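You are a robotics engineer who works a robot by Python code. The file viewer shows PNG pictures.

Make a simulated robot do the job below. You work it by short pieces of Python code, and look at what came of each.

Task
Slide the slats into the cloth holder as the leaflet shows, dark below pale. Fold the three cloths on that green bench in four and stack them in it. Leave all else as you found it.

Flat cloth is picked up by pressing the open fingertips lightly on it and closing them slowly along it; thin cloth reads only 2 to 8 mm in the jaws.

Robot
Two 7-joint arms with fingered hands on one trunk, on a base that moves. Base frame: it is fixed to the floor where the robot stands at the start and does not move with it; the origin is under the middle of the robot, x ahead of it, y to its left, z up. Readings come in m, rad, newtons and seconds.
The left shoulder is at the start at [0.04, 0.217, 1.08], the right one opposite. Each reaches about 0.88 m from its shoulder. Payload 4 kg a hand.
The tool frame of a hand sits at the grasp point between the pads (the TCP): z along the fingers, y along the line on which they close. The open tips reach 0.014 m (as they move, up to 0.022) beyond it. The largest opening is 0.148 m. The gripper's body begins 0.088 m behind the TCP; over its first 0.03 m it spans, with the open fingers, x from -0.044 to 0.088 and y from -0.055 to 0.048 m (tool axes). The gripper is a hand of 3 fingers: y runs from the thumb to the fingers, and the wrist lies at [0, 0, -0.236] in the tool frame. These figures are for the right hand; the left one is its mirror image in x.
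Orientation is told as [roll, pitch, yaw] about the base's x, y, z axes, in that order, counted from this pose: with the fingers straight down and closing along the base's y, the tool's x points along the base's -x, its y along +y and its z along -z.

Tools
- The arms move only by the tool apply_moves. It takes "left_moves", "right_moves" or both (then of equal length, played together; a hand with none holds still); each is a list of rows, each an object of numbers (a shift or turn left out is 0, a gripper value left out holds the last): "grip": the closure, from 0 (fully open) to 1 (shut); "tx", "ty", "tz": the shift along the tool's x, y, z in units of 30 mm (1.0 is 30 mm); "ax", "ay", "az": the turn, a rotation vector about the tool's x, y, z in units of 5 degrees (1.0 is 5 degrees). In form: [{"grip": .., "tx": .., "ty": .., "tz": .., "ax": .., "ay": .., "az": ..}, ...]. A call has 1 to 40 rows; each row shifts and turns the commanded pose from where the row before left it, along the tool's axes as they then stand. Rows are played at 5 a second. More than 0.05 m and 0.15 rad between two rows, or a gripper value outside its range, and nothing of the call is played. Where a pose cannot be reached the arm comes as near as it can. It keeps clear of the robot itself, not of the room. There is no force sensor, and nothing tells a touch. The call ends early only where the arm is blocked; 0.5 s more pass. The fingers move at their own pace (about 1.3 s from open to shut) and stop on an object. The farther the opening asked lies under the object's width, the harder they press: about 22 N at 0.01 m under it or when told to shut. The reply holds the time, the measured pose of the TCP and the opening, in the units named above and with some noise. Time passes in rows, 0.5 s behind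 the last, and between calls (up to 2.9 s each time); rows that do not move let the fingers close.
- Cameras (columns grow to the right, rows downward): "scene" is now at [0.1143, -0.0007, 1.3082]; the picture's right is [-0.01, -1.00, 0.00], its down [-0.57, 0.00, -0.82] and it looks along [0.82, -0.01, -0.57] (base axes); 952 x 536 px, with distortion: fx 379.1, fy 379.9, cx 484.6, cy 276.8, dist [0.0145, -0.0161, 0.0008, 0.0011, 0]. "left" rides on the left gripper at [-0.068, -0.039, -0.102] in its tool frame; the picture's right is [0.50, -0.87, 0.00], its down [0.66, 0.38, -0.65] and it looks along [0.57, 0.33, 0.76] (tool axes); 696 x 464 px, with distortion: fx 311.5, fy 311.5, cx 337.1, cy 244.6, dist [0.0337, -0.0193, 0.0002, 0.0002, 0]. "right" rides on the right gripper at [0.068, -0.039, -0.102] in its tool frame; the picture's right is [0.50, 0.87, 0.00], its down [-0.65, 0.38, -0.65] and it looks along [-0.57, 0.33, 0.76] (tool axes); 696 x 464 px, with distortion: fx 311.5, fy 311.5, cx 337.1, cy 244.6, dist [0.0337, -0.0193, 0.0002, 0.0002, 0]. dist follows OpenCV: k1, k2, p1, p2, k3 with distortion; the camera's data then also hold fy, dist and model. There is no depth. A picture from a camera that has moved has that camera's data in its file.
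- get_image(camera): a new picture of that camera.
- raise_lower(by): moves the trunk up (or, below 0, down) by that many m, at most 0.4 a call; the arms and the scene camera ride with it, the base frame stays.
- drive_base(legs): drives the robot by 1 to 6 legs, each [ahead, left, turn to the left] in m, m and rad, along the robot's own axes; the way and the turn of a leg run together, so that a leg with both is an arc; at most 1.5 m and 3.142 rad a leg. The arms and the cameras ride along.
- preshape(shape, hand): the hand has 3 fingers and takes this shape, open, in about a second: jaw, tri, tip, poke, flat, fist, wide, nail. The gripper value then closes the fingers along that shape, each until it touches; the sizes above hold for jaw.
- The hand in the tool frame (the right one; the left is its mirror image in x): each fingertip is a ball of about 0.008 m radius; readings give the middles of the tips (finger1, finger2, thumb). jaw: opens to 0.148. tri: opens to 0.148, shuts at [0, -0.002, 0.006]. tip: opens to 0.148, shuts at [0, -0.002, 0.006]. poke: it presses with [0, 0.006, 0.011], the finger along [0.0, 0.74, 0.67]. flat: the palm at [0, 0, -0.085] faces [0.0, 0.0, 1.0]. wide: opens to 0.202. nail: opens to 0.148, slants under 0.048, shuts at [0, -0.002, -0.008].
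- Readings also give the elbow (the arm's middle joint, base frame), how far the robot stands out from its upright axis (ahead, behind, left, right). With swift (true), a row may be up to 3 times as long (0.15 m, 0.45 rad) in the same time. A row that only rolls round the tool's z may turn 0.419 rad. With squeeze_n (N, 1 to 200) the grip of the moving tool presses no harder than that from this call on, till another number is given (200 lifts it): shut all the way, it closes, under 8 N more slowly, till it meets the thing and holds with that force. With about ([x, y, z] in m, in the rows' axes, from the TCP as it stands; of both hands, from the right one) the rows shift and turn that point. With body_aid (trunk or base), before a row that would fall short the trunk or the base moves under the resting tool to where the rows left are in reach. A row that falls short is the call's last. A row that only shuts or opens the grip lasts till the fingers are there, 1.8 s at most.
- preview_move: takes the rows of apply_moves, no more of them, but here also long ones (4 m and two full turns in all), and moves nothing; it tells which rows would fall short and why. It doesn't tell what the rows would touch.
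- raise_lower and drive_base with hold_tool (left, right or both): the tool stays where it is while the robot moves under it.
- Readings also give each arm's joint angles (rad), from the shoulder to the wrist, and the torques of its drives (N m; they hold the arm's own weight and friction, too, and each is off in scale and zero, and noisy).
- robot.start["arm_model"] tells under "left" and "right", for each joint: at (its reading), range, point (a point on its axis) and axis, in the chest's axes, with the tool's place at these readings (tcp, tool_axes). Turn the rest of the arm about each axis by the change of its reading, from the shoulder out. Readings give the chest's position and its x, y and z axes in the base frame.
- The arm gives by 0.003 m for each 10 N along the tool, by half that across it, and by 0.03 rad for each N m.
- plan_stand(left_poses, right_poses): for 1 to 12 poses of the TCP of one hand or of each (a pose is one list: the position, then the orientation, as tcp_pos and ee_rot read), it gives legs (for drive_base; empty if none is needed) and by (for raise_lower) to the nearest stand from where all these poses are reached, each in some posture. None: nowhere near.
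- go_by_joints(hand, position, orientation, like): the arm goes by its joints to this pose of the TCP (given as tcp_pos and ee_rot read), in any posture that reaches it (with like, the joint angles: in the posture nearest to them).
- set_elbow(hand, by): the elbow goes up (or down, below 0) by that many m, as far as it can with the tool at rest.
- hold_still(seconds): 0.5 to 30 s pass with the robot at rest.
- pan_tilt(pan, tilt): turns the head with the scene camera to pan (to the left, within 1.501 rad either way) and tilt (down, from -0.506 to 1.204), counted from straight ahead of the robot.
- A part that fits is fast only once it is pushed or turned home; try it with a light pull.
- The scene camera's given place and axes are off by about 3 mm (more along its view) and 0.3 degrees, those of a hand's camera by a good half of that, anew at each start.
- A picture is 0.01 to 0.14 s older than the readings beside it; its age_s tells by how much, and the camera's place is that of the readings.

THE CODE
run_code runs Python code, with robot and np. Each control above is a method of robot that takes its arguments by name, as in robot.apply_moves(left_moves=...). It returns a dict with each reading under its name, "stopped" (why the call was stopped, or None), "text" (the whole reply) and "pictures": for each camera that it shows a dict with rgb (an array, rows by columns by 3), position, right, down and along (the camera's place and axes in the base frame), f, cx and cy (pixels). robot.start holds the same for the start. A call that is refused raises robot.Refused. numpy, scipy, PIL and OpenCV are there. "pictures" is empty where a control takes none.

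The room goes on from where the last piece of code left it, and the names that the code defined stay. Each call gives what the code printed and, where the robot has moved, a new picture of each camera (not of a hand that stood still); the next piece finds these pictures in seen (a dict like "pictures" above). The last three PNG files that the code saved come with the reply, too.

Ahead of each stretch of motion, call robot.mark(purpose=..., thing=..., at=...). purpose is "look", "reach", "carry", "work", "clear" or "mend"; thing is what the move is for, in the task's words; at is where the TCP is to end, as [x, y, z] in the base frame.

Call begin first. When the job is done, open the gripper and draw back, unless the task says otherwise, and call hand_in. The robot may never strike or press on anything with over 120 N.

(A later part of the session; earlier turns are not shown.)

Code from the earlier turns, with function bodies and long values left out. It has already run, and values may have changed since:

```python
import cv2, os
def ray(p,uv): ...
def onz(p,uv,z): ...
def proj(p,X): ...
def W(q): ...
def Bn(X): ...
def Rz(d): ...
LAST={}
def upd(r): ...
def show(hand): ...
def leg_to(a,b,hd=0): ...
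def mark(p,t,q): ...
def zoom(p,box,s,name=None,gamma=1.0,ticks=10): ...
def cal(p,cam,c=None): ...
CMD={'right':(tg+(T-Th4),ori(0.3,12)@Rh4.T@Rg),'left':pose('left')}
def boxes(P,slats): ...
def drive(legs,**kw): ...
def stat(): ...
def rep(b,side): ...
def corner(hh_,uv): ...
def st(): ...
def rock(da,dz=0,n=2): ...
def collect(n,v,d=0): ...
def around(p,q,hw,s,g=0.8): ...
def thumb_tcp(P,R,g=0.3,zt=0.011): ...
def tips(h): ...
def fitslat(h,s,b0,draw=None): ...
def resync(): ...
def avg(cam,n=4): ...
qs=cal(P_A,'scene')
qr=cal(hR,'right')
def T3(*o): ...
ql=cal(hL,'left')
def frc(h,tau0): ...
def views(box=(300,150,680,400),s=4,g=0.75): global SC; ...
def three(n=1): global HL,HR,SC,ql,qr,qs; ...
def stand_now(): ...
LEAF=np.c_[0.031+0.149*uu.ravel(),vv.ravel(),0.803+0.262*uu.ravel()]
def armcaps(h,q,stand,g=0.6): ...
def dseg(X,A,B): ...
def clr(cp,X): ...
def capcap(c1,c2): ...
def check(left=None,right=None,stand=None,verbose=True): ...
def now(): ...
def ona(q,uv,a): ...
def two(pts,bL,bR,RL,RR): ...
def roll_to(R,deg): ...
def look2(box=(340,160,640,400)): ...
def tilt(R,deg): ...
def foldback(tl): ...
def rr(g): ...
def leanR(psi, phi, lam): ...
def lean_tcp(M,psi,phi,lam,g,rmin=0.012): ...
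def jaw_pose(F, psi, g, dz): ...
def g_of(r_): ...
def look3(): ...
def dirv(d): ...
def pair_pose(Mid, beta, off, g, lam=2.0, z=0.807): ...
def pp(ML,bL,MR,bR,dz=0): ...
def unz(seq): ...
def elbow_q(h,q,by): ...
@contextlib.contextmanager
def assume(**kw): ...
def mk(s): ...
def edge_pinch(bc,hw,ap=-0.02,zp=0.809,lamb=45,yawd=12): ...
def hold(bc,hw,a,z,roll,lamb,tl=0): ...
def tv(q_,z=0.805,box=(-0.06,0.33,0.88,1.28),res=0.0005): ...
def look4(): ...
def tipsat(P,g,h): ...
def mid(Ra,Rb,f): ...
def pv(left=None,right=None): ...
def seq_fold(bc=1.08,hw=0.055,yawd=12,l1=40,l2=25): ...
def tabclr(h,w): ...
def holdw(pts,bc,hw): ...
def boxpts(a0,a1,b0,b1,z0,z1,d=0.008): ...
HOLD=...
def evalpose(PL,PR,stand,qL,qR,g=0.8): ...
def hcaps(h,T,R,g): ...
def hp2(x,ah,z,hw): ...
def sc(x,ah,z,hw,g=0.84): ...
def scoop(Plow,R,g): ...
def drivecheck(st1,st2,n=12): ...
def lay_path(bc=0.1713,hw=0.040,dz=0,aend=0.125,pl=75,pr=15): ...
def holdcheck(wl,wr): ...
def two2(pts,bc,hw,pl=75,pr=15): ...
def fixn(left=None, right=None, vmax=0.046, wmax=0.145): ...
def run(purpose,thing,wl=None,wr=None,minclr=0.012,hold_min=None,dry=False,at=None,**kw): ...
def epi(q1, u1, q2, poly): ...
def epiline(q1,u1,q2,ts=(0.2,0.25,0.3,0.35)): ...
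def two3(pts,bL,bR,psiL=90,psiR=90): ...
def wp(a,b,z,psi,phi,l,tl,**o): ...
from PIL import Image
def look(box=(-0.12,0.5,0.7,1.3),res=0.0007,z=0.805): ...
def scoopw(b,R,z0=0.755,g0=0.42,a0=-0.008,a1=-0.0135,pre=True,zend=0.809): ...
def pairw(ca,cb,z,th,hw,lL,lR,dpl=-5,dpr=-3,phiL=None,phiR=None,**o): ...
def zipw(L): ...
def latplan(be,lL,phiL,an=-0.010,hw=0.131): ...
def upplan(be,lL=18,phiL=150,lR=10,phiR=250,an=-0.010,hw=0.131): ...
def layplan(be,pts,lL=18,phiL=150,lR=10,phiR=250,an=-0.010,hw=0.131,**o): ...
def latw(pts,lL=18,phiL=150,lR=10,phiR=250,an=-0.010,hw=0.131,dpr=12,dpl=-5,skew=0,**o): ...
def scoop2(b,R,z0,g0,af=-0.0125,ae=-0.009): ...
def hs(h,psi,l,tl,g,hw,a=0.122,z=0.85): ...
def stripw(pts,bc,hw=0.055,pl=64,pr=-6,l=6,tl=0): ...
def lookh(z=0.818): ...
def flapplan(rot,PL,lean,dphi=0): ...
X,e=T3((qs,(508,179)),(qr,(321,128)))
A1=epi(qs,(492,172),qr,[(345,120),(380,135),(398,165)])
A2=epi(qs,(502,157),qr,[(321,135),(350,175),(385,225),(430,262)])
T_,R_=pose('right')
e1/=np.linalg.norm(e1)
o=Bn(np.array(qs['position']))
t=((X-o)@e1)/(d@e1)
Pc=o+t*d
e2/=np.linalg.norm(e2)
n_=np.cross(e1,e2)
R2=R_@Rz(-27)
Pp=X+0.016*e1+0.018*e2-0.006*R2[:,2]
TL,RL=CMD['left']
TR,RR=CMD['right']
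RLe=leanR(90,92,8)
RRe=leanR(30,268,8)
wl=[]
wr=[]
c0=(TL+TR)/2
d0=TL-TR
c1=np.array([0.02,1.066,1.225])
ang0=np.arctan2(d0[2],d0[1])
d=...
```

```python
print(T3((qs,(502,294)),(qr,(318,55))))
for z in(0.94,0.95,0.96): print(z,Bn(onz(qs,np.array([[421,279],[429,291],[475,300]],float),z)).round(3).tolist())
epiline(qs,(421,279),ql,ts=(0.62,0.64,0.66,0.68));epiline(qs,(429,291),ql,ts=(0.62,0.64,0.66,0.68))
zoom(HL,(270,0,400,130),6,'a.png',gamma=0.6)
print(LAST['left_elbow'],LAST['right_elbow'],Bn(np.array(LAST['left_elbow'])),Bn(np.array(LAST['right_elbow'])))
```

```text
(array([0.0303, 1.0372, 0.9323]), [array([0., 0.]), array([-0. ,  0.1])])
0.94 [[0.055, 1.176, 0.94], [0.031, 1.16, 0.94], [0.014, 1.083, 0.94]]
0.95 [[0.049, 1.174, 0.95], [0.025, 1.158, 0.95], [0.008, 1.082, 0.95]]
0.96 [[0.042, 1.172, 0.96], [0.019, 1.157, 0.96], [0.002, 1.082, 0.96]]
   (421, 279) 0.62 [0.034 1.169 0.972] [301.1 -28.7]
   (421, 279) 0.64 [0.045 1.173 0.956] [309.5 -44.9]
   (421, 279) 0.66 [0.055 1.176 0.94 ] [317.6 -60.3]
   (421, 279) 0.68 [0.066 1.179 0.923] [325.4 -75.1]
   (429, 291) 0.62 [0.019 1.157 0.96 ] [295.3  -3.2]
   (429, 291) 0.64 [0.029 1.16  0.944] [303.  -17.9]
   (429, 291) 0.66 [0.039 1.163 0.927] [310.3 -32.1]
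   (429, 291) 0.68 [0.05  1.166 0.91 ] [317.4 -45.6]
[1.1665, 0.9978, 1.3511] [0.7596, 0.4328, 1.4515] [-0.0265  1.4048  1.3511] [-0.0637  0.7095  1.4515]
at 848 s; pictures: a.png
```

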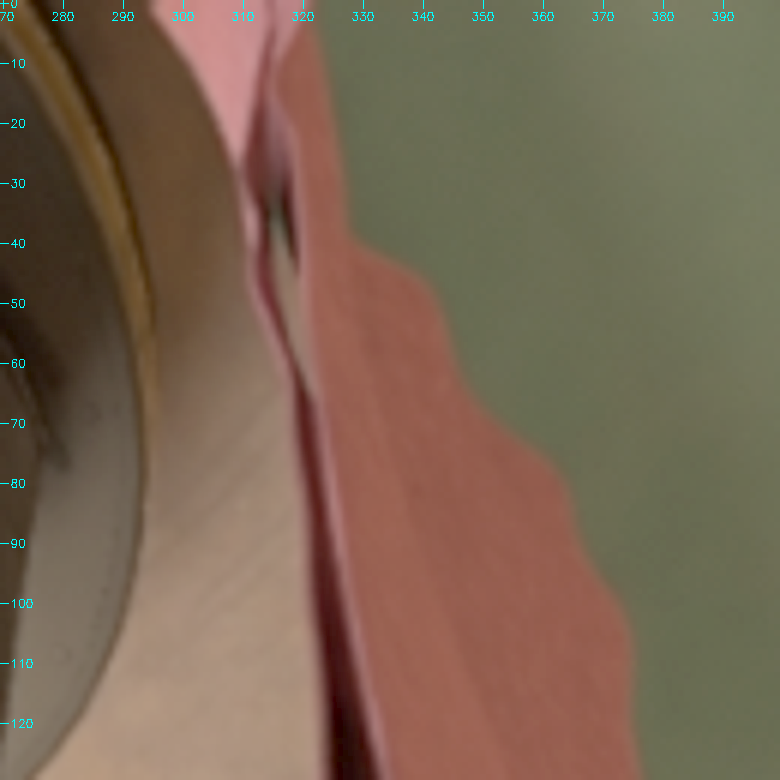

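```python
wl=[((0.012,1.118,1.214),leanR(95,92,8),dict(n=2))];wr=[((0.012,1.016,1.23),leanR(33,268,8),dict(n=2))]
if run('carry','pink cloth',wl,wr):
    r=upd(robot.set_elbow(hand='left',by=0.14));resync();print(Bn(np.array(LAST['left_elbow'])));show('left')
    s=stand_now();print(drivecheck(s,(-0.40,0.27,s[2],0)))
    mark('carry','pink cloth',(0.07,0.171,1.225))
    l1=leg_to(-0.405,0.27,0.0)
    drive([l1,[0.06,-0.09,0.0]])
    upd(robot.hold_still(seconds=1.0));three(3);print(stand_now());show('left');show('right')
```

```text
2 rows; min {'L-tote': (0.303, 1), 'L-leaf': (0.384, 1), 'R-leaf': (0.289, 0), 'R-tote': (0.372, 0), 'L-R': (0.022, 1), 'ikL': (-0.0, 0), 'ikR': (-0.0, 1), 'jmL': (0.577, 1), 'jmR': (0.262, 1)} q [ 1.69  0.43 -1.17  1.9  -2.14  2.29  0.81] [ 2.09  0.45 -1.67  1.87  2.6  -1.71 -0.23]
left [0.0133 1.1219 1.2145] [ 0.44  8.09 94.85] gap 0.0002 q [ 1.7   0.44 -1.16  1.92 -2.13  2.29  0.81]
   err mm [1.3 3.9 0.5] deg [-0.11  0.01 -0.19]
right [0.0104 1.0163 1.2299] [ 6.66 -4.74 32.56] gap 0.0 q [ 2.1   0.45 -1.67  1.89  2.6  -1.7  -0.22]
   err mm [-1.6  0.3 -0.1] deg [ 0.16 -0.09 -0.17]
[-0.0849  1.4174  1.4749]
left [0.0135 1.122  1.2144] [ 0.46  8.1  94.88] gap 0.0002 q [ 2.19  0.47 -1.83  1.92 -1.47  1.54  0.97]
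[0.209 0.306 0.293]
base [-0.3464  0.1804  0.0037] 0.2
(np.float64(-0.3389059424156184), np.float64(0.18108757680794926), np.float64(1.2843), np.float64(0.21459432922098048))
left [0.0703 0.241  1.2167] [ 0.52  8.37 94.7 ] gap 0.0002 q [ 2.19  0.47 -1.83  1.92 -1.47  1.54  0.96]
right [0.0705 0.1353 1.23  ] [ 6.65 -4.64 32.59] gap 0.0 q [ 2.1   0.45 -1.67  1.89  2.6  -1.7  -0.22]
at 861 s; pictures: scene, right, left
```

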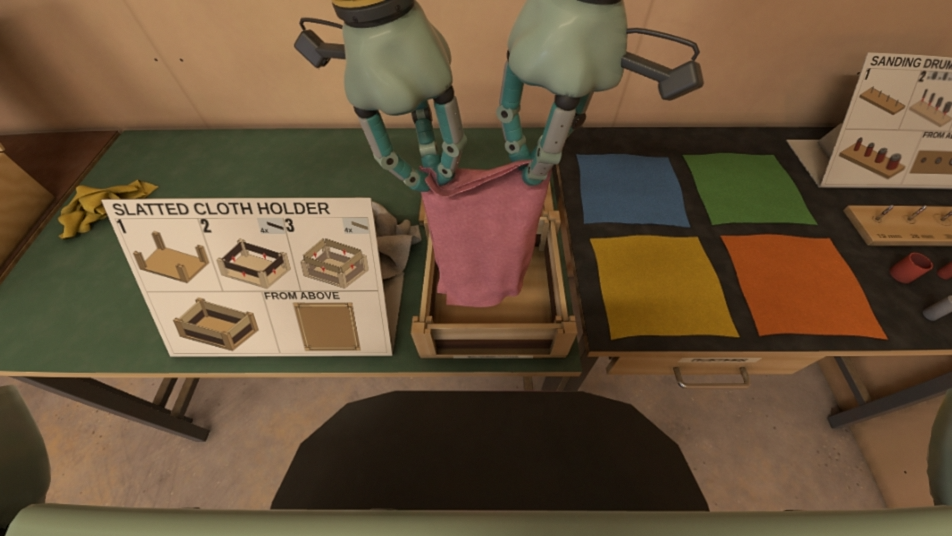

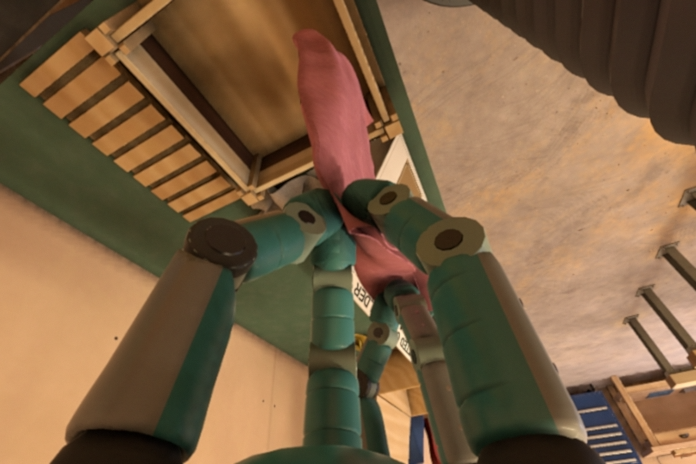

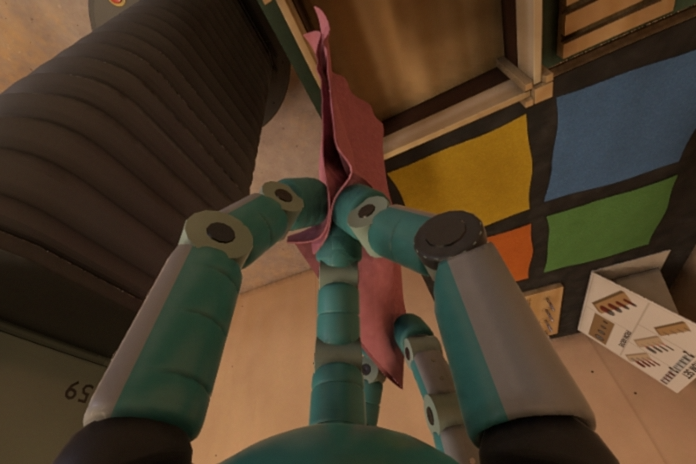

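```python
a1=zoom(SC,(425,270,535,320),7,gamma=0.8);a2=zoom(HL,(285,0,395,50),7,gamma=0.6)
Image.fromarray(np.hstack([a1,a2])).save('a.png')
print(T3((qs,(445,304)),(ql,(305,36))),T3((qs,(436,292)),(ql,(315,6))),T3((qs,(517,294)),(qr,(296,36))))
im=tv(qs,z=0.904,box=(-0.02,0.36,-0.02,0.36),res=0.0005);im2=tv(qr,z=0.904,box=(-0.02,0.36,-0.02,0.36),res=0.0005)
for I in(im,im2): cv2.rectangle(I,(int((0.36-0.289)/0.0005),int((0.36-0.285)/0.0005)),(int((0.36-0.054)/0.0005),int((0.36-0.05)/0.0005)),(0,255,0),1)
Image.fromarray(np.hstack([im,im2])).save('b.png')
```

```text
(array([0.0573, 0.2474, 0.9555]), [array([ 0.8, -0.4]), array([-1.2, -1.1])]) (array([0.0773, 0.2635, 0.9588]), [array([ 0.4, -0.2]), array([-0.7, -0.7])]) (array([0.0966, 0.1327, 0.9247]), [array([-1.7, -1.3]), array([ 0.2, -4.1])])
at 861 s; pictures: a.png, b.png
```

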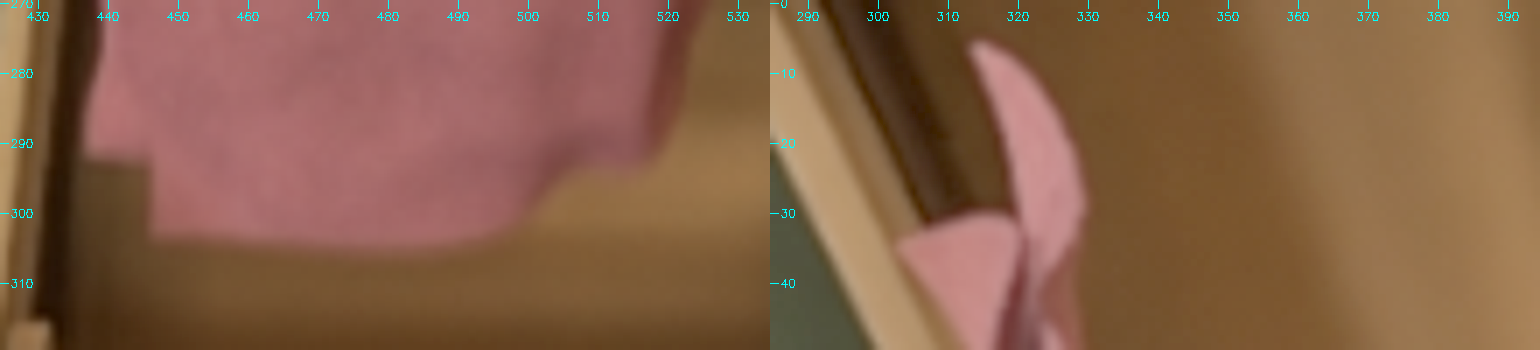

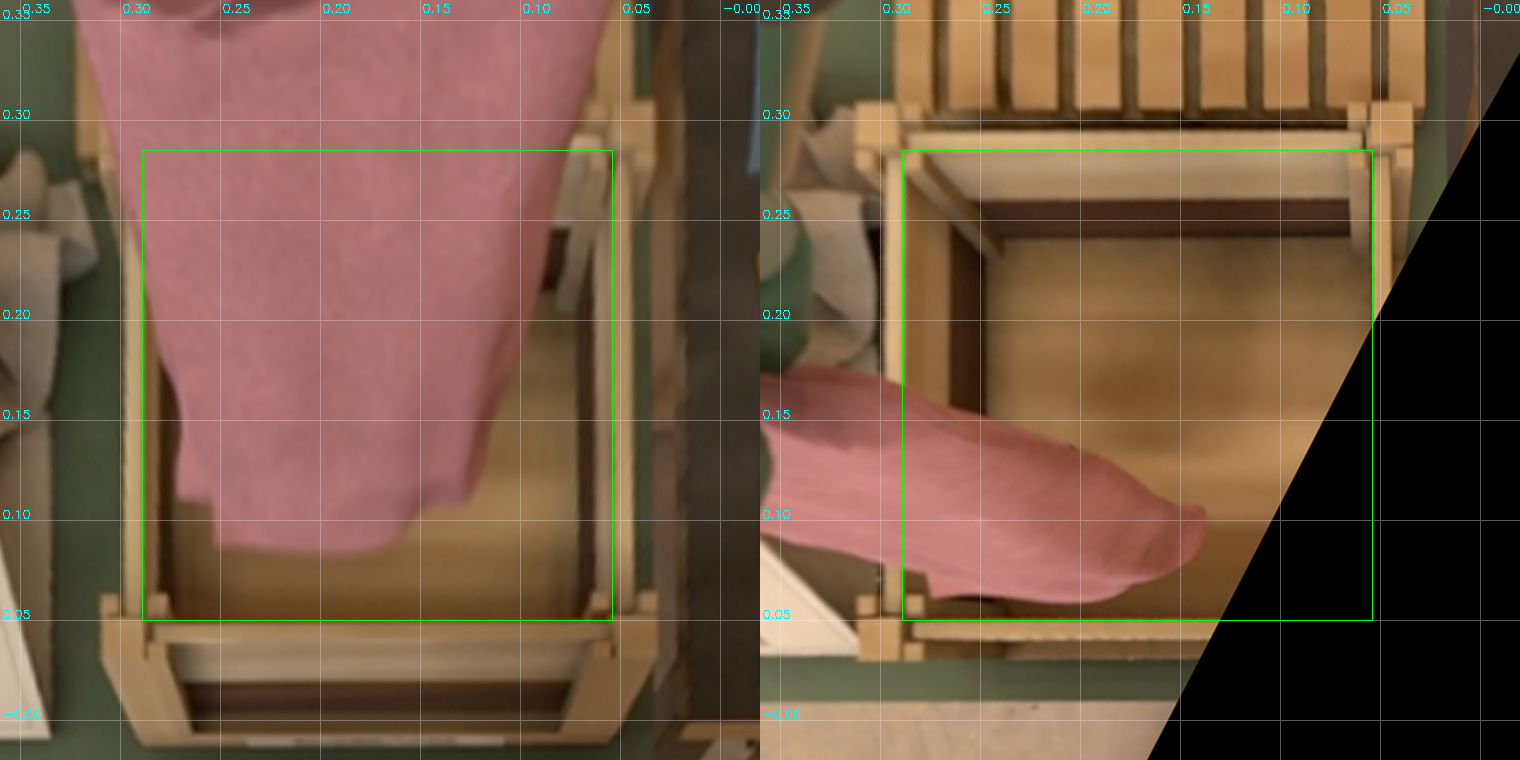

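```python
wl,wr=stripw([(0.077,1.21,dict(n=2)),(0.075,1.118,dict(n=4)),(0.11,1.094,dict(n=2)),(0.148,1.074,dict(n=2)),(0.272,0.965,dict(n=6))],0.166,hw=0.0505,l=7,pl=95,pr=33)
for w in wl: w[0][2]-=0.02
print(run('carry','pink cloth',wl,wr,hold_min=0.003))
S4=avg('scene',6);q4=cal(S4,'scene')
Image.fromarray(tv(q4,z=0.819,box=(0.06,0.30,0.05,0.29),res=0.0003)).save('b.png')
```

```text
16 rows; min {'L-tote': (0.833, 8), 'L-leaf': (0.059, 11), 'R-leaf': (0.184, 11), 'R-tote': (1.116, 15), 'L-R': (0.02, 1), 'ikL': (-0.0, 15), 'ikR': (-0.0, 15), 'jmL': (0.495, 15), 'jmR': (0.29, 0)} q [ 1.56  0.09 -2.03  0.91 -1.56  1.32  0.44] [ 1.46  0.23 -1.66  1.01  2.1  -1.58 -0.9 ]
holder [0.023 0.043]
left [0.272  0.2147 0.943 ] [ 0.4   7.02 95.04] gap 0.0002 q [ 1.57  0.12 -2.    0.96 -1.59  1.32  0.48]
   err mm [ 0.  -1.8 -2. ] deg [-0.03  0.03  0.01]
right [0.2717 0.1166 0.9625] [ 6.1  -4.06 32.62] gap 0.0 q [ 1.46  0.24 -1.65  1.05  2.08 -1.58 -0.88]
   err mm [-0.3  1.1 -2.5] deg [ 0.33  0.15 -0.15]
True
at 865 s; pictures: scene, right, left, b.png
```

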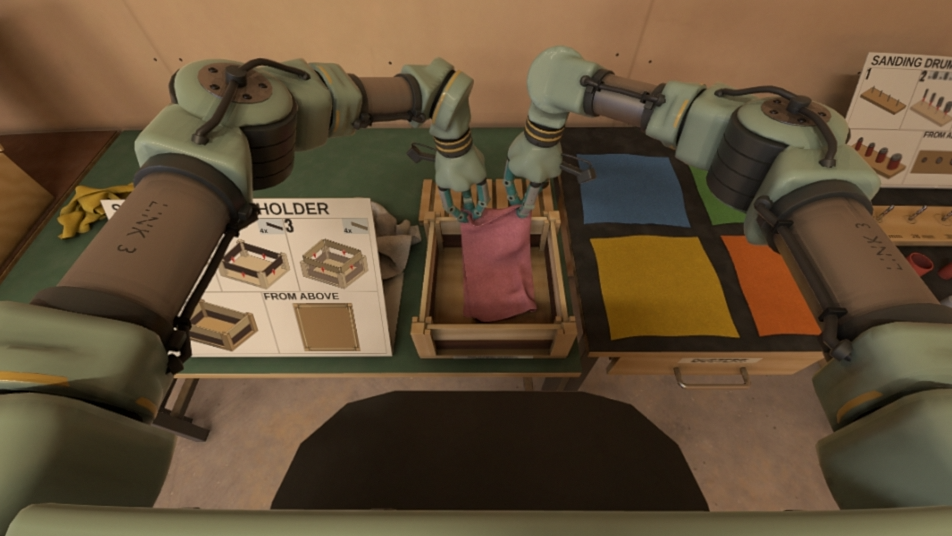

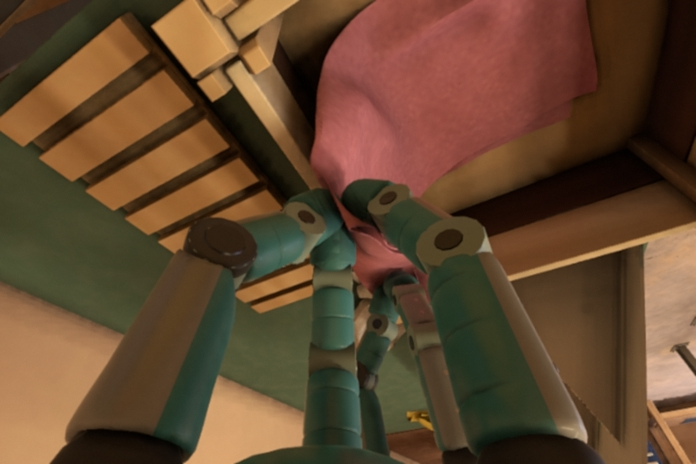

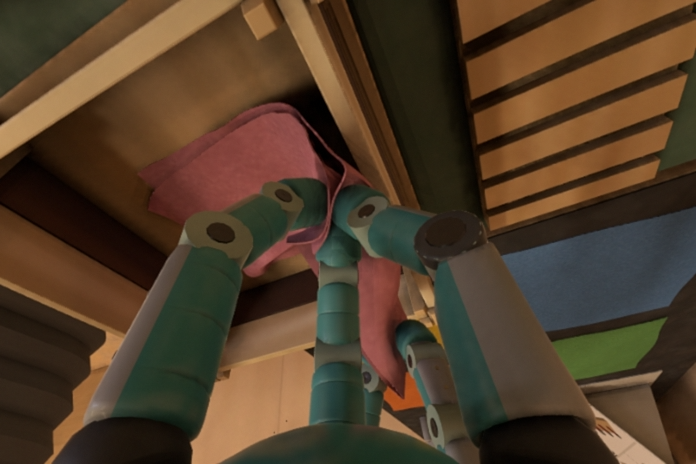

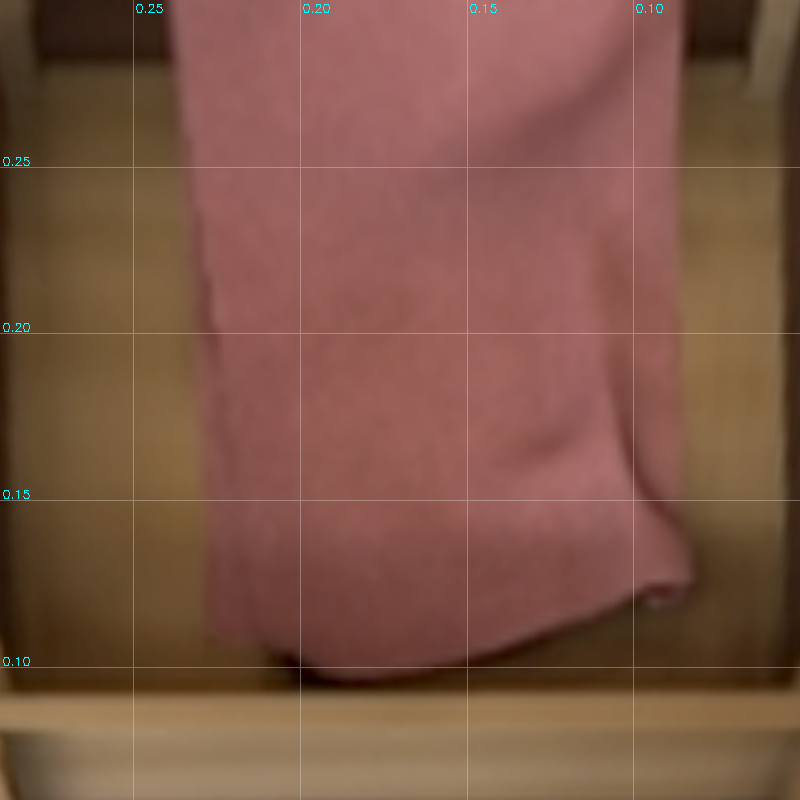

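```python
def arcw(L,Rr,bc,hw=0.051,l=6):
    wl=[(np.array([a,bc+hw,z]),leanR(p,92,l),dict(n=n)) for a,z,p,n in L];wr=[(np.array([a,bc-hw,z]),leanR(p,268,l),dict(n=n)) for a,z,p,n in Rr];return wl,wr
for pl,pr in((100,45),(100,50),(105,45),(95,50),(110,40)):
    cl=hcaps('left',np.array([0.136,0.214,0.853]),leanR(pl,92,6),0.76);cr=hcaps('right',np.array([0.132,0.112,0.86]),leanR(pr,268,6),0.76)
    print(pl,pr,round(clr(cl,HOLD),3),round(clr(cr,HOLD),3),round(capcap(cl,cr),3))
wl,wr=arcw([(0.252,0.927,95,2),(0.20,0.916,96,3),(0.162,0.889,98,3),(0.136,0.853,98,3)],[(0.252,0.946,35,2),(0.195,0.933,40,3),(0.155,0.90,46,3),(0.132,0.86,48,3)],0.163)
fixn(wl,wr);print(holdcheck(wl,wr));run('work','pink cloth',wl,wr,minclr=0.004,hold_min=0.002,dry=True)
```

```text
100 45 0.016 0.002 0.0
100 50 0.016 0.005 -0.004
105 45 0.018 0.002 -0.004
95 50 0.013 0.005 0.0
110 40 0.022 -0.001 -0.004
[array([0.018, 0.018, 0.031, 0.041, 0.042, 0.035, 0.029, 0.023, 0.018, 0.017, 0.017]), array([0.037, 0.034, 0.045, 0.047, 0.045, 0.038, 0.031, 0.023, 0.013, 0.007, 0.006])]
11 rows; min {'L-tote': (0.804, 10), 'L-leaf': (0.041, 10), 'R-leaf': (0.185, 10), 'R-tote': (1.113, 10), 'L-R': (0.0, 7), 'ikL': (-0.0, 2), 'ikR': (-0.0, 2), 'jmL': (0.449, 10), 'jmR': (0.657, 0)} q [ 1.48  0.24 -2.12  1.55 -1.91  1.06  1.2 ] [ 1.28  0.42 -1.77  1.63  1.7  -1.4  -0.74]
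holder [0.017 0.006]
NOT RUN
at 865 s; pictures: scene
```

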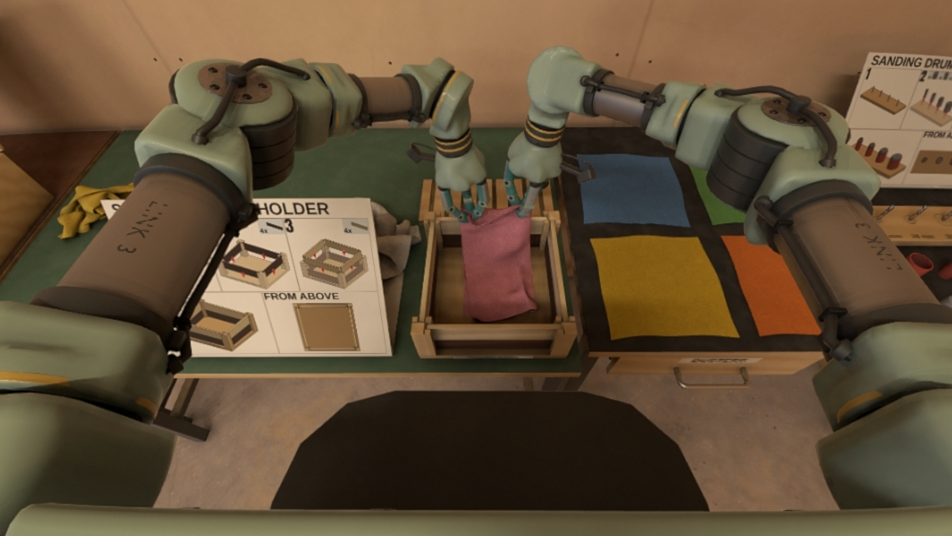

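```python
for pl,pr in((80,48),(85,48),(75,50),(70,50)):
    cl=hcaps('left',np.array([0.136,0.214,0.853]),leanR(pl,92,6),0.74);cr=hcaps('right',np.array([0.132,0.112,0.86]),leanR(pr,268,6),0.74)
    print(pl,pr,round(clr(cl,HOLD),3),round(clr(cr,HOLD),3),round(capcap(cl,cr),3))
wl,wr=arcw([(0.252,0.927,88,2),(0.20,0.916,82,3),(0.162,0.889,80,3),(0.136,0.853,80,3)],[(0.252,0.946,35,2),(0.195,0.933,40,3),(0.155,0.90,46,3),(0.132,0.86,48,3)],0.163)
print(run('work','pink cloth',wl,wr,minclr=0.004,hold_min=0.002))
lookh()
```

```text
80 48 0.006 0.003 0.015
85 48 0.008 0.003 0.011
75 50 0.004 0.005 0.015
70 50 0.004 0.005 0.015
11 rows; min {'L-tote': (0.805, 10), 'L-leaf': (0.047, 10), 'R-leaf': (0.185, 10), 'R-tote': (1.113, 10), 'L-R': (0.015, 5), 'ikL': (-0.0, 2), 'ikR': (-0.0, 2), 'jmL': (0.442, 10), 'jmR': (0.657, 0)} q [ 1.49  0.24 -2.12  1.55 -1.91  1.05  0.88] [ 1.28  0.42 -1.77  1.63  1.7  -1.4  -0.74]
holder [0.01  0.006]
left [0.1357 0.2114 0.8535] [-1.16  6.07 79.71] gap 0.0002 q [ 1.51  0.24 -2.14  1.57 -1.9   1.03  0.9 ]
   err mm [-0.3 -2.6  0.5] deg [-0.18  0.12 -0.24]
right [0.133  0.1107 0.8593] [ 4.05 -4.65 47.86] gap 0.0 q [ 1.3   0.43 -1.78  1.65  1.71 -1.39 -0.74]
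   err mm [ 1.  -1.3 -0.7] deg [0.17 0.09 0.03]
True
at 868 s; pictures: scene, right, left, b.png
```

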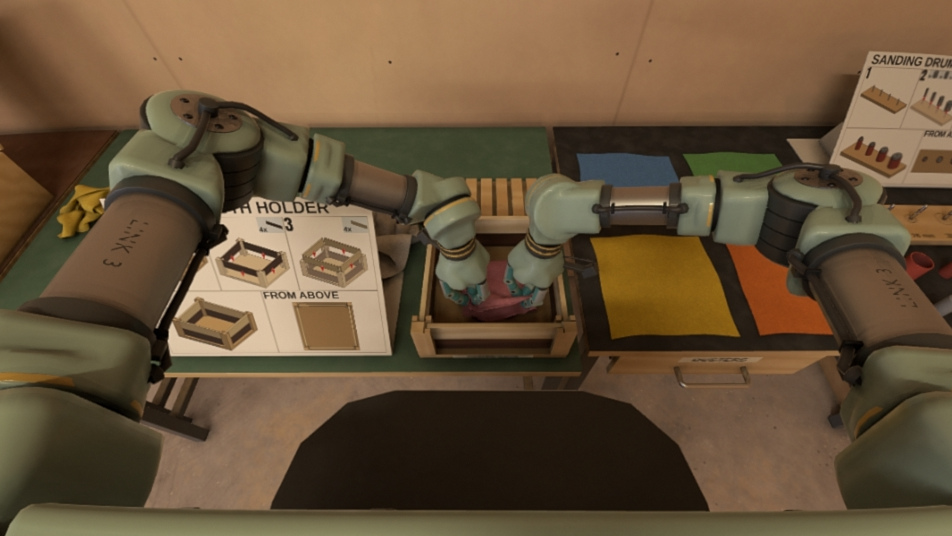

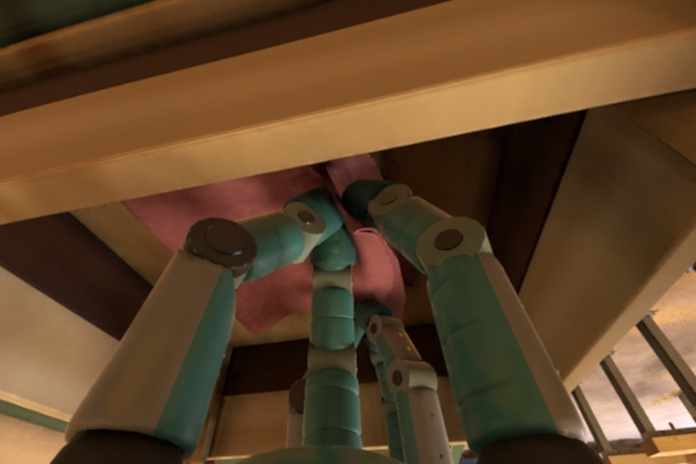

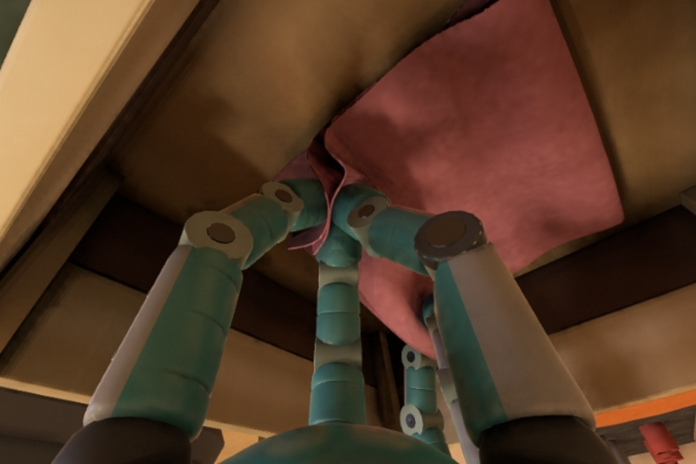

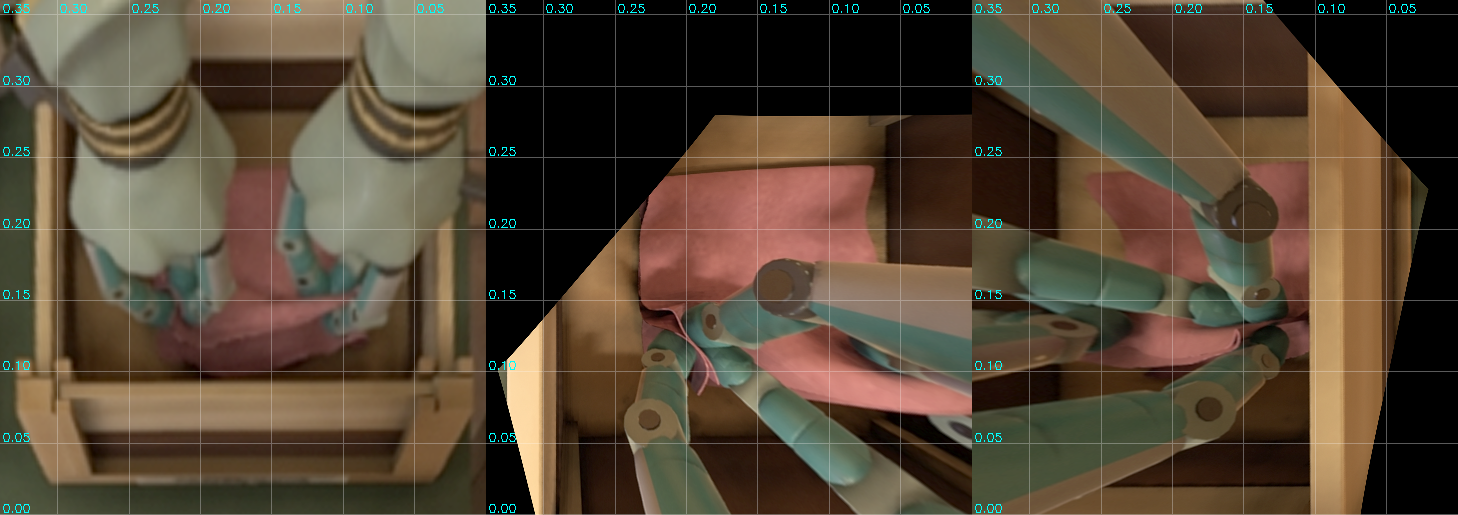

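```python
wl,wr=arcw([(0.139,0.852,78,1),(0.139,0.854,76,3),(0.137,0.882,76,3)],[(0.135,0.859,49,1),(0.135,0.861,50,3),(0.133,0.889,50,3)],0.1645)
for w in(wl,wr): w[1][2]['g']=0.74;w[2][2]['g']=0.66
fixn(wl,wr);print(holdcheck(wl,wr))
print(run('clear','pink cloth',wl,wr,minclr=0.004,hold_min=0.002))
lookh()
```

```text
[array([0.008, 0.006, 0.005, 0.003, 0.003, 0.003, 0.008]), array([0.008, 0.008, 0.007, 0.006, 0.007, 0.01 , 0.015])]
7 rows; min {'L-tote': (0.807, 0), 'L-leaf': (0.046, 0), 'R-leaf': (0.175, 6), 'R-tote': (1.106, 6), 'L-R': (0.014, 6), 'ikL': (-0.0, 0), 'ikR': (-0.0, 4), 'jmL': (0.422, 3), 'jmR': (0.792, 0)} q [ 1.56  0.25 -2.13  1.59 -1.85  1.06  0.81] [ 1.35  0.43 -1.77  1.67  1.77 -1.43 -0.74]
holder [0.002 0.005]
NOT RUN
False
at 868 s; pictures: scene, b.png
```

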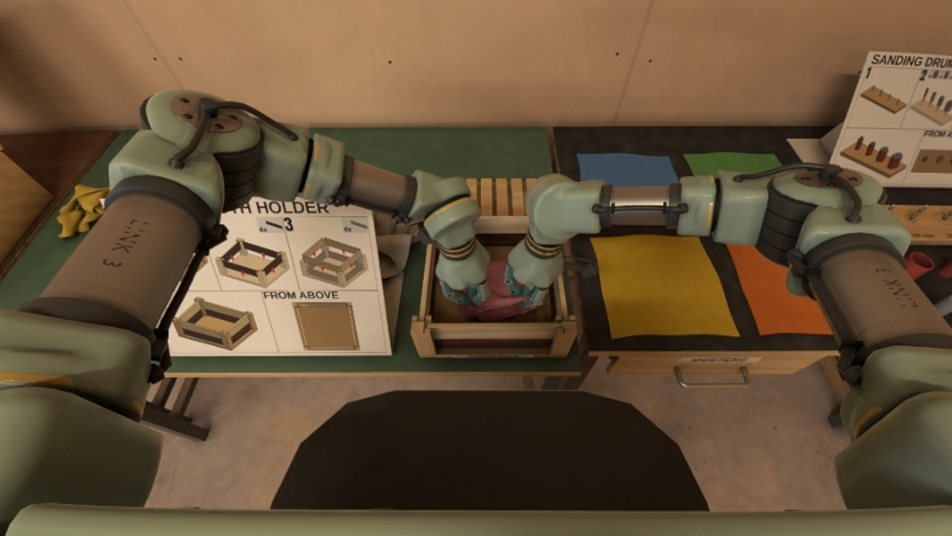

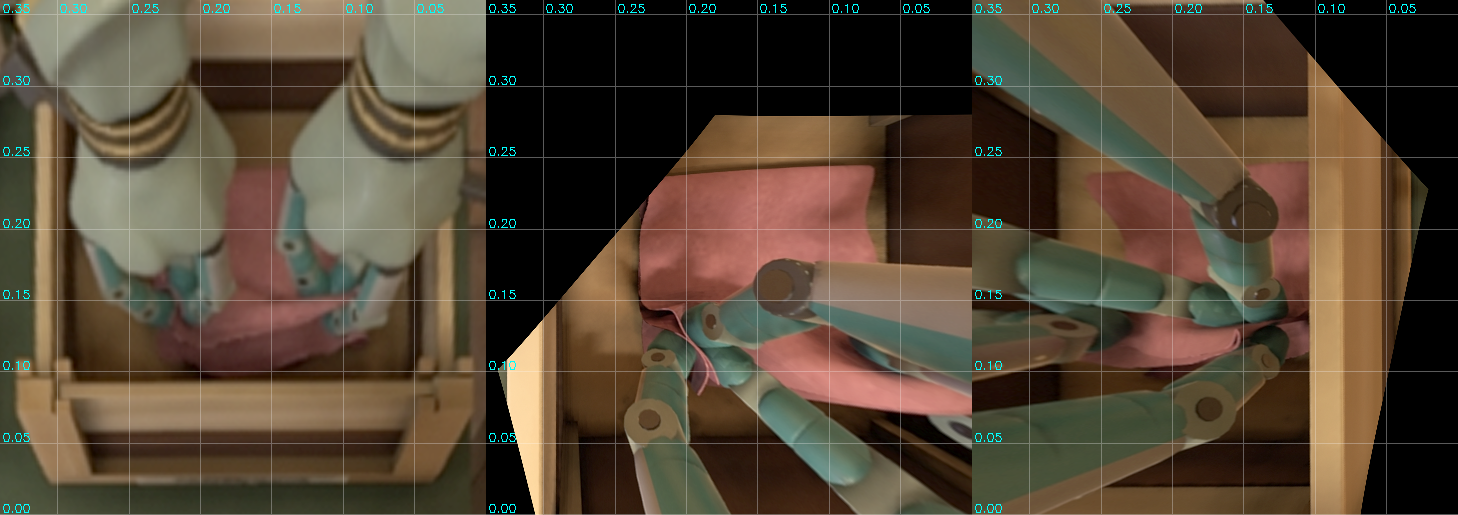

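```python
wl,wr=arcw([(0.139,0.852,81,1),(0.139,0.854,82,3),(0.137,0.882,82,3)],[(0.135,0.859,48,1),(0.135,0.861,48,3),(0.133,0.889,48,3)],0.164)
for w in(wl,wr): w[1][2]['g']=0.74;w[2][2]['g']=0.66
print(run('clear','pink cloth',wl,wr,minclr=0.004,hold_min=0.002))
lookh()
```

```text
7 rows; min {'L-tote': (0.807, 3), 'L-leaf': (0.046, 0), 'R-leaf': (0.176, 6), 'R-tote': (1.107, 6), 'L-R': (0.013, 6), 'ikL': (-0.0, 0), 'ikR': (-0.0, 4), 'jmL': (0.43, 0), 'jmR': (0.791, 0)} q [ 1.56  0.25 -2.12  1.59 -1.86  1.07  0.91] [ 1.35  0.43 -1.77  1.67  1.77 -1.43 -0.71]
holder [0.004 0.004]
left [0.1359 0.2142 0.8837] [-1.35  6.16 81.85] gap 0.0497 q [ 1.57  0.26 -2.12  1.63 -1.89  1.07  0.95]
   err mm [-1.1 -0.8  1.7] deg [-0.29 -0.26 -0.06]
right [0.1338 0.1115 0.8891] [ 4.05 -4.73 47.85] gap 0.0499 q [ 1.36  0.44 -1.77  1.69  1.77 -1.43 -0.7 ]
   err mm [ 0.8 -1.5  0.1] deg [0.23 0.04 0.01]
True
at 870 s; pictures: scene, right, left, b.png
```

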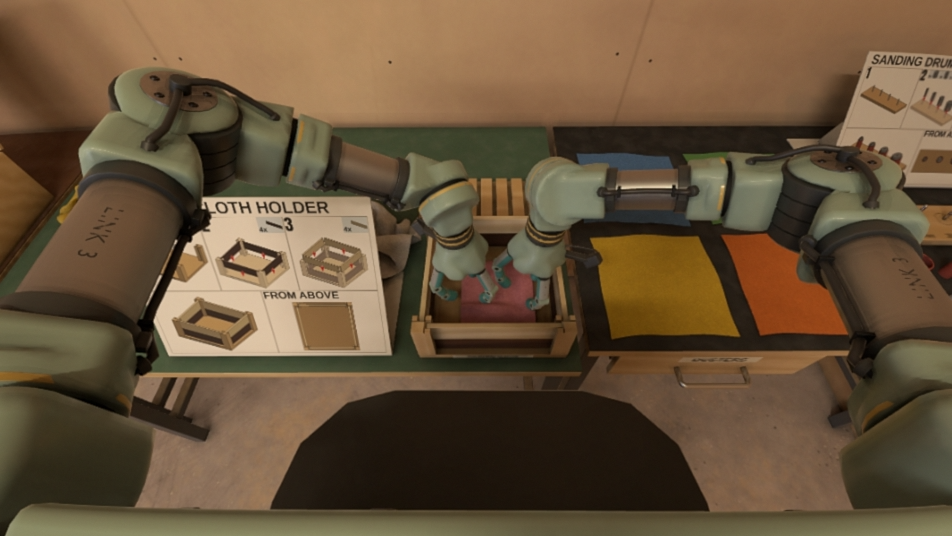

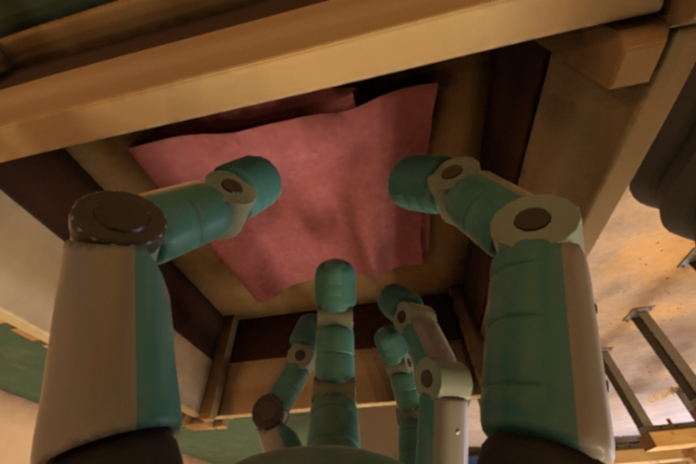

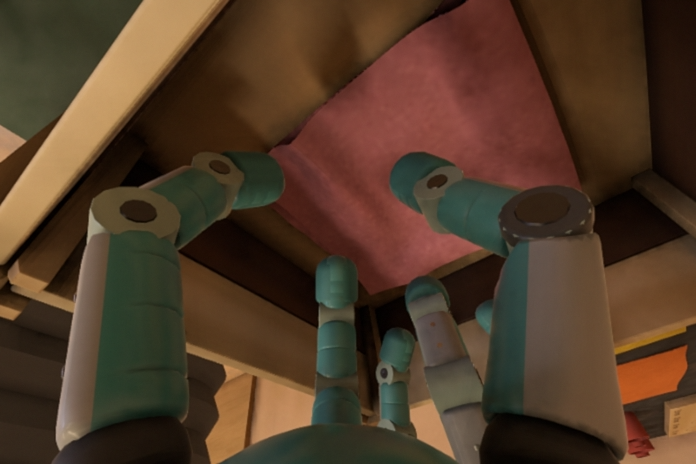

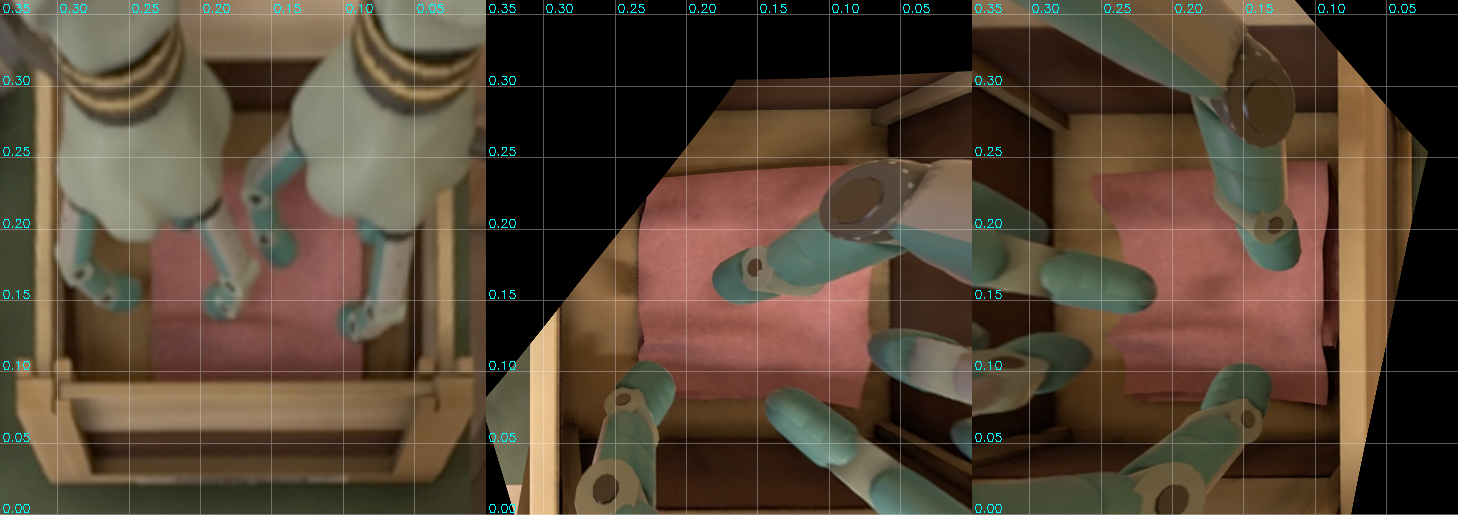

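```python
wl=[((0.13,0.218,0.945),leanR(82,92,6),dict(n=2)),((0.09,0.26,1.06),leanR(78,92,8),dict(n=3)),((0.02,0.30,1.12),leanR(70,92,15),dict(n=3)),(None,None,dict(n=3))]
wr=[((0.133,0.112,0.95),leanR(48,268,6),dict(n=2)),((0.17,0.12,0.99),leanR(52,268,10),dict(n=3)),((0.25,0.20,1.02),leanR(58,262,16),dict(n=3)),((0.31,0.29,1.0),leanR(60,255,22),dict(n=3))]
print(run('reach','grey cloth',wl,wr,minclr=0.008,hold_min=0.003))
three(4)
zoom(SC,(340,170,460,290),8,'a.png',gamma=0.6);lookh(0.825)
```

```text
11 rows; min {'L-tote': (0.744, 7), 'L-leaf': (0.022, 2), 'R-leaf': (0.104, 9), 'R-tote': (0.95, 10), 'L-R': (0.017, 0), 'ikL': (-0.0, 2), 'ikR': (-0.0, 9), 'jmL': (0.227, 7), 'jmR': (0.213, 10)} q [ 2.06  0.75 -1.95  2.29 -1.63  1.25  0.73] [ 1.43 -0.19 -1.44  0.45  2.04 -1.45 -1.61]
holder [0.027 0.026]
left [0.0182 0.301  1.1201] [-6.24 13.95 69.08] gap 0.0494 q [ 2.06  0.76 -1.93  2.32 -1.65  1.25  0.76]
   err mm [-1.8  1.   0.1] deg [-0.24 -0.44 -0.1 ]
right [0.3144 0.2891 1.0008] [  6.   -21.29  58.94] gap 0.05 q [ 1.43 -0.18 -1.41  0.48  2.01 -1.46 -1.6 ]
   err mm [ 4.4 -0.9  0.8] deg [ 0.08 -0.02  0.07]
True
at 874 s; pictures: scene, right, left, a.png, b.png
```

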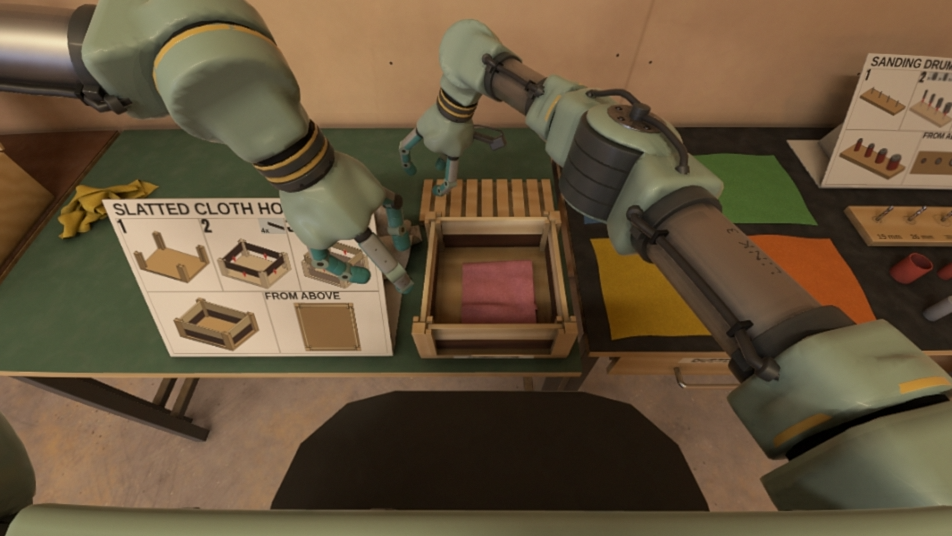

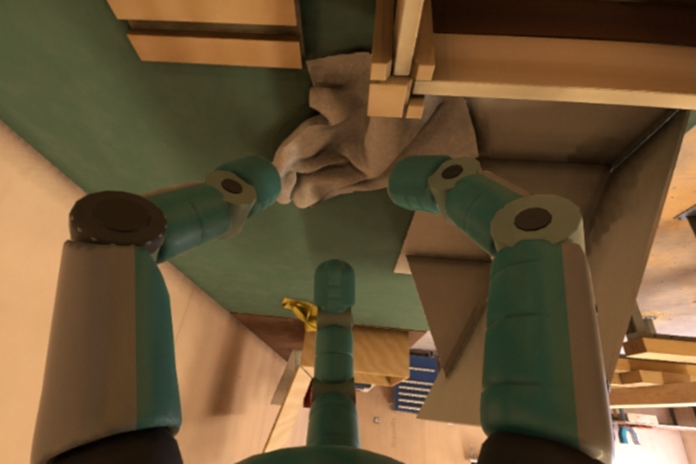

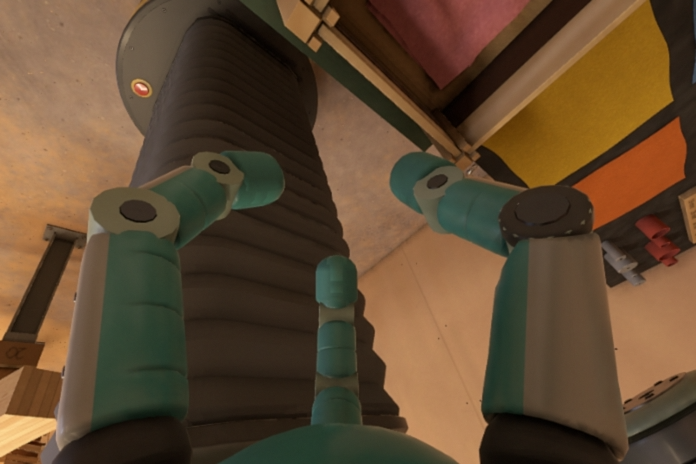

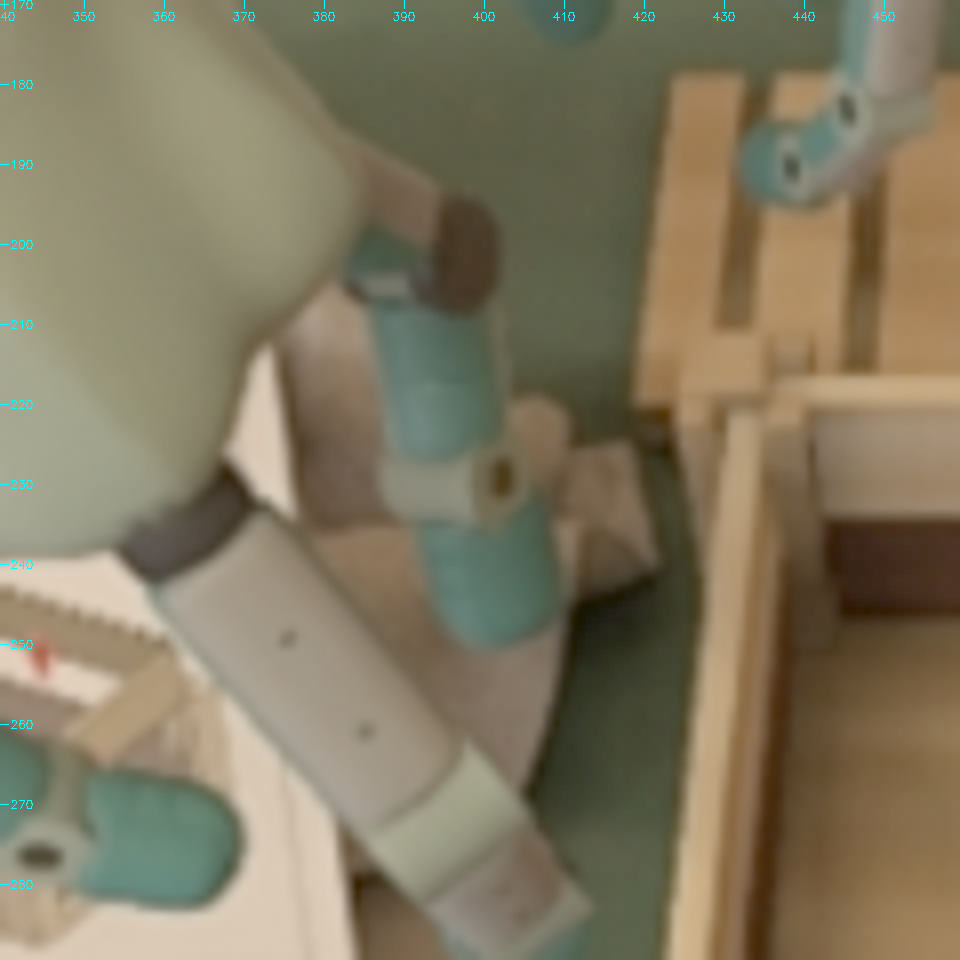

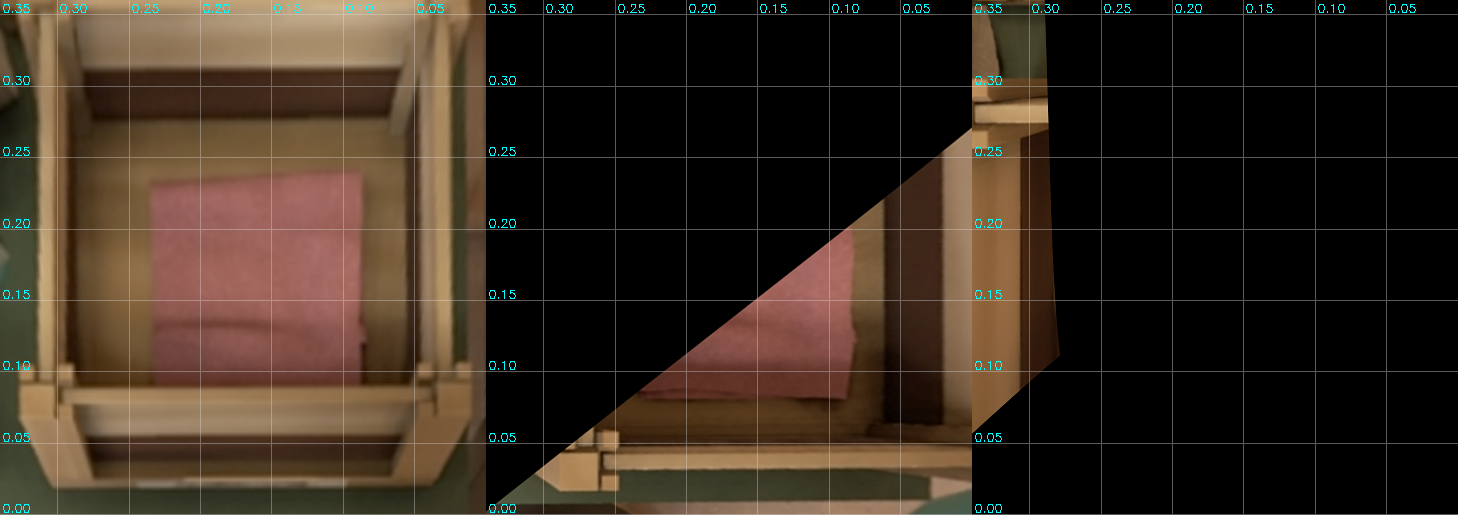

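```python
R8=avg('right',8)
zoom(R8,(255,30,505,220),5.5,'a.png',gamma=0.6,ticks=20)
Image.fromarray((255*(tv(cal(R8,'right'),z=0.81,box=(0.12,0.48,0.26,0.62),res=0.0004)/255.)**0.8).astype(np.uint8)).save('b.png')
print(T3((qs,(418,225)),(qr,(308,60))),T3((qs,(422,240)),(qr,(352,53))))
print(LEAF.min(0),LEAF.max(0))
```

```text
(array([0.3597, 0.3457, 0.8009]), [array([0.2, 0.2]), array([-0.3,  0.7])]) (array([0.3203, 0.3361, 0.797 ]), [array([-1.1, -0.9]), array([ 1.8, -4.2])])
[0.031 0.35  0.803] [0.18  0.783 1.065]
at 874 s; pictures: a.png, b.png
```

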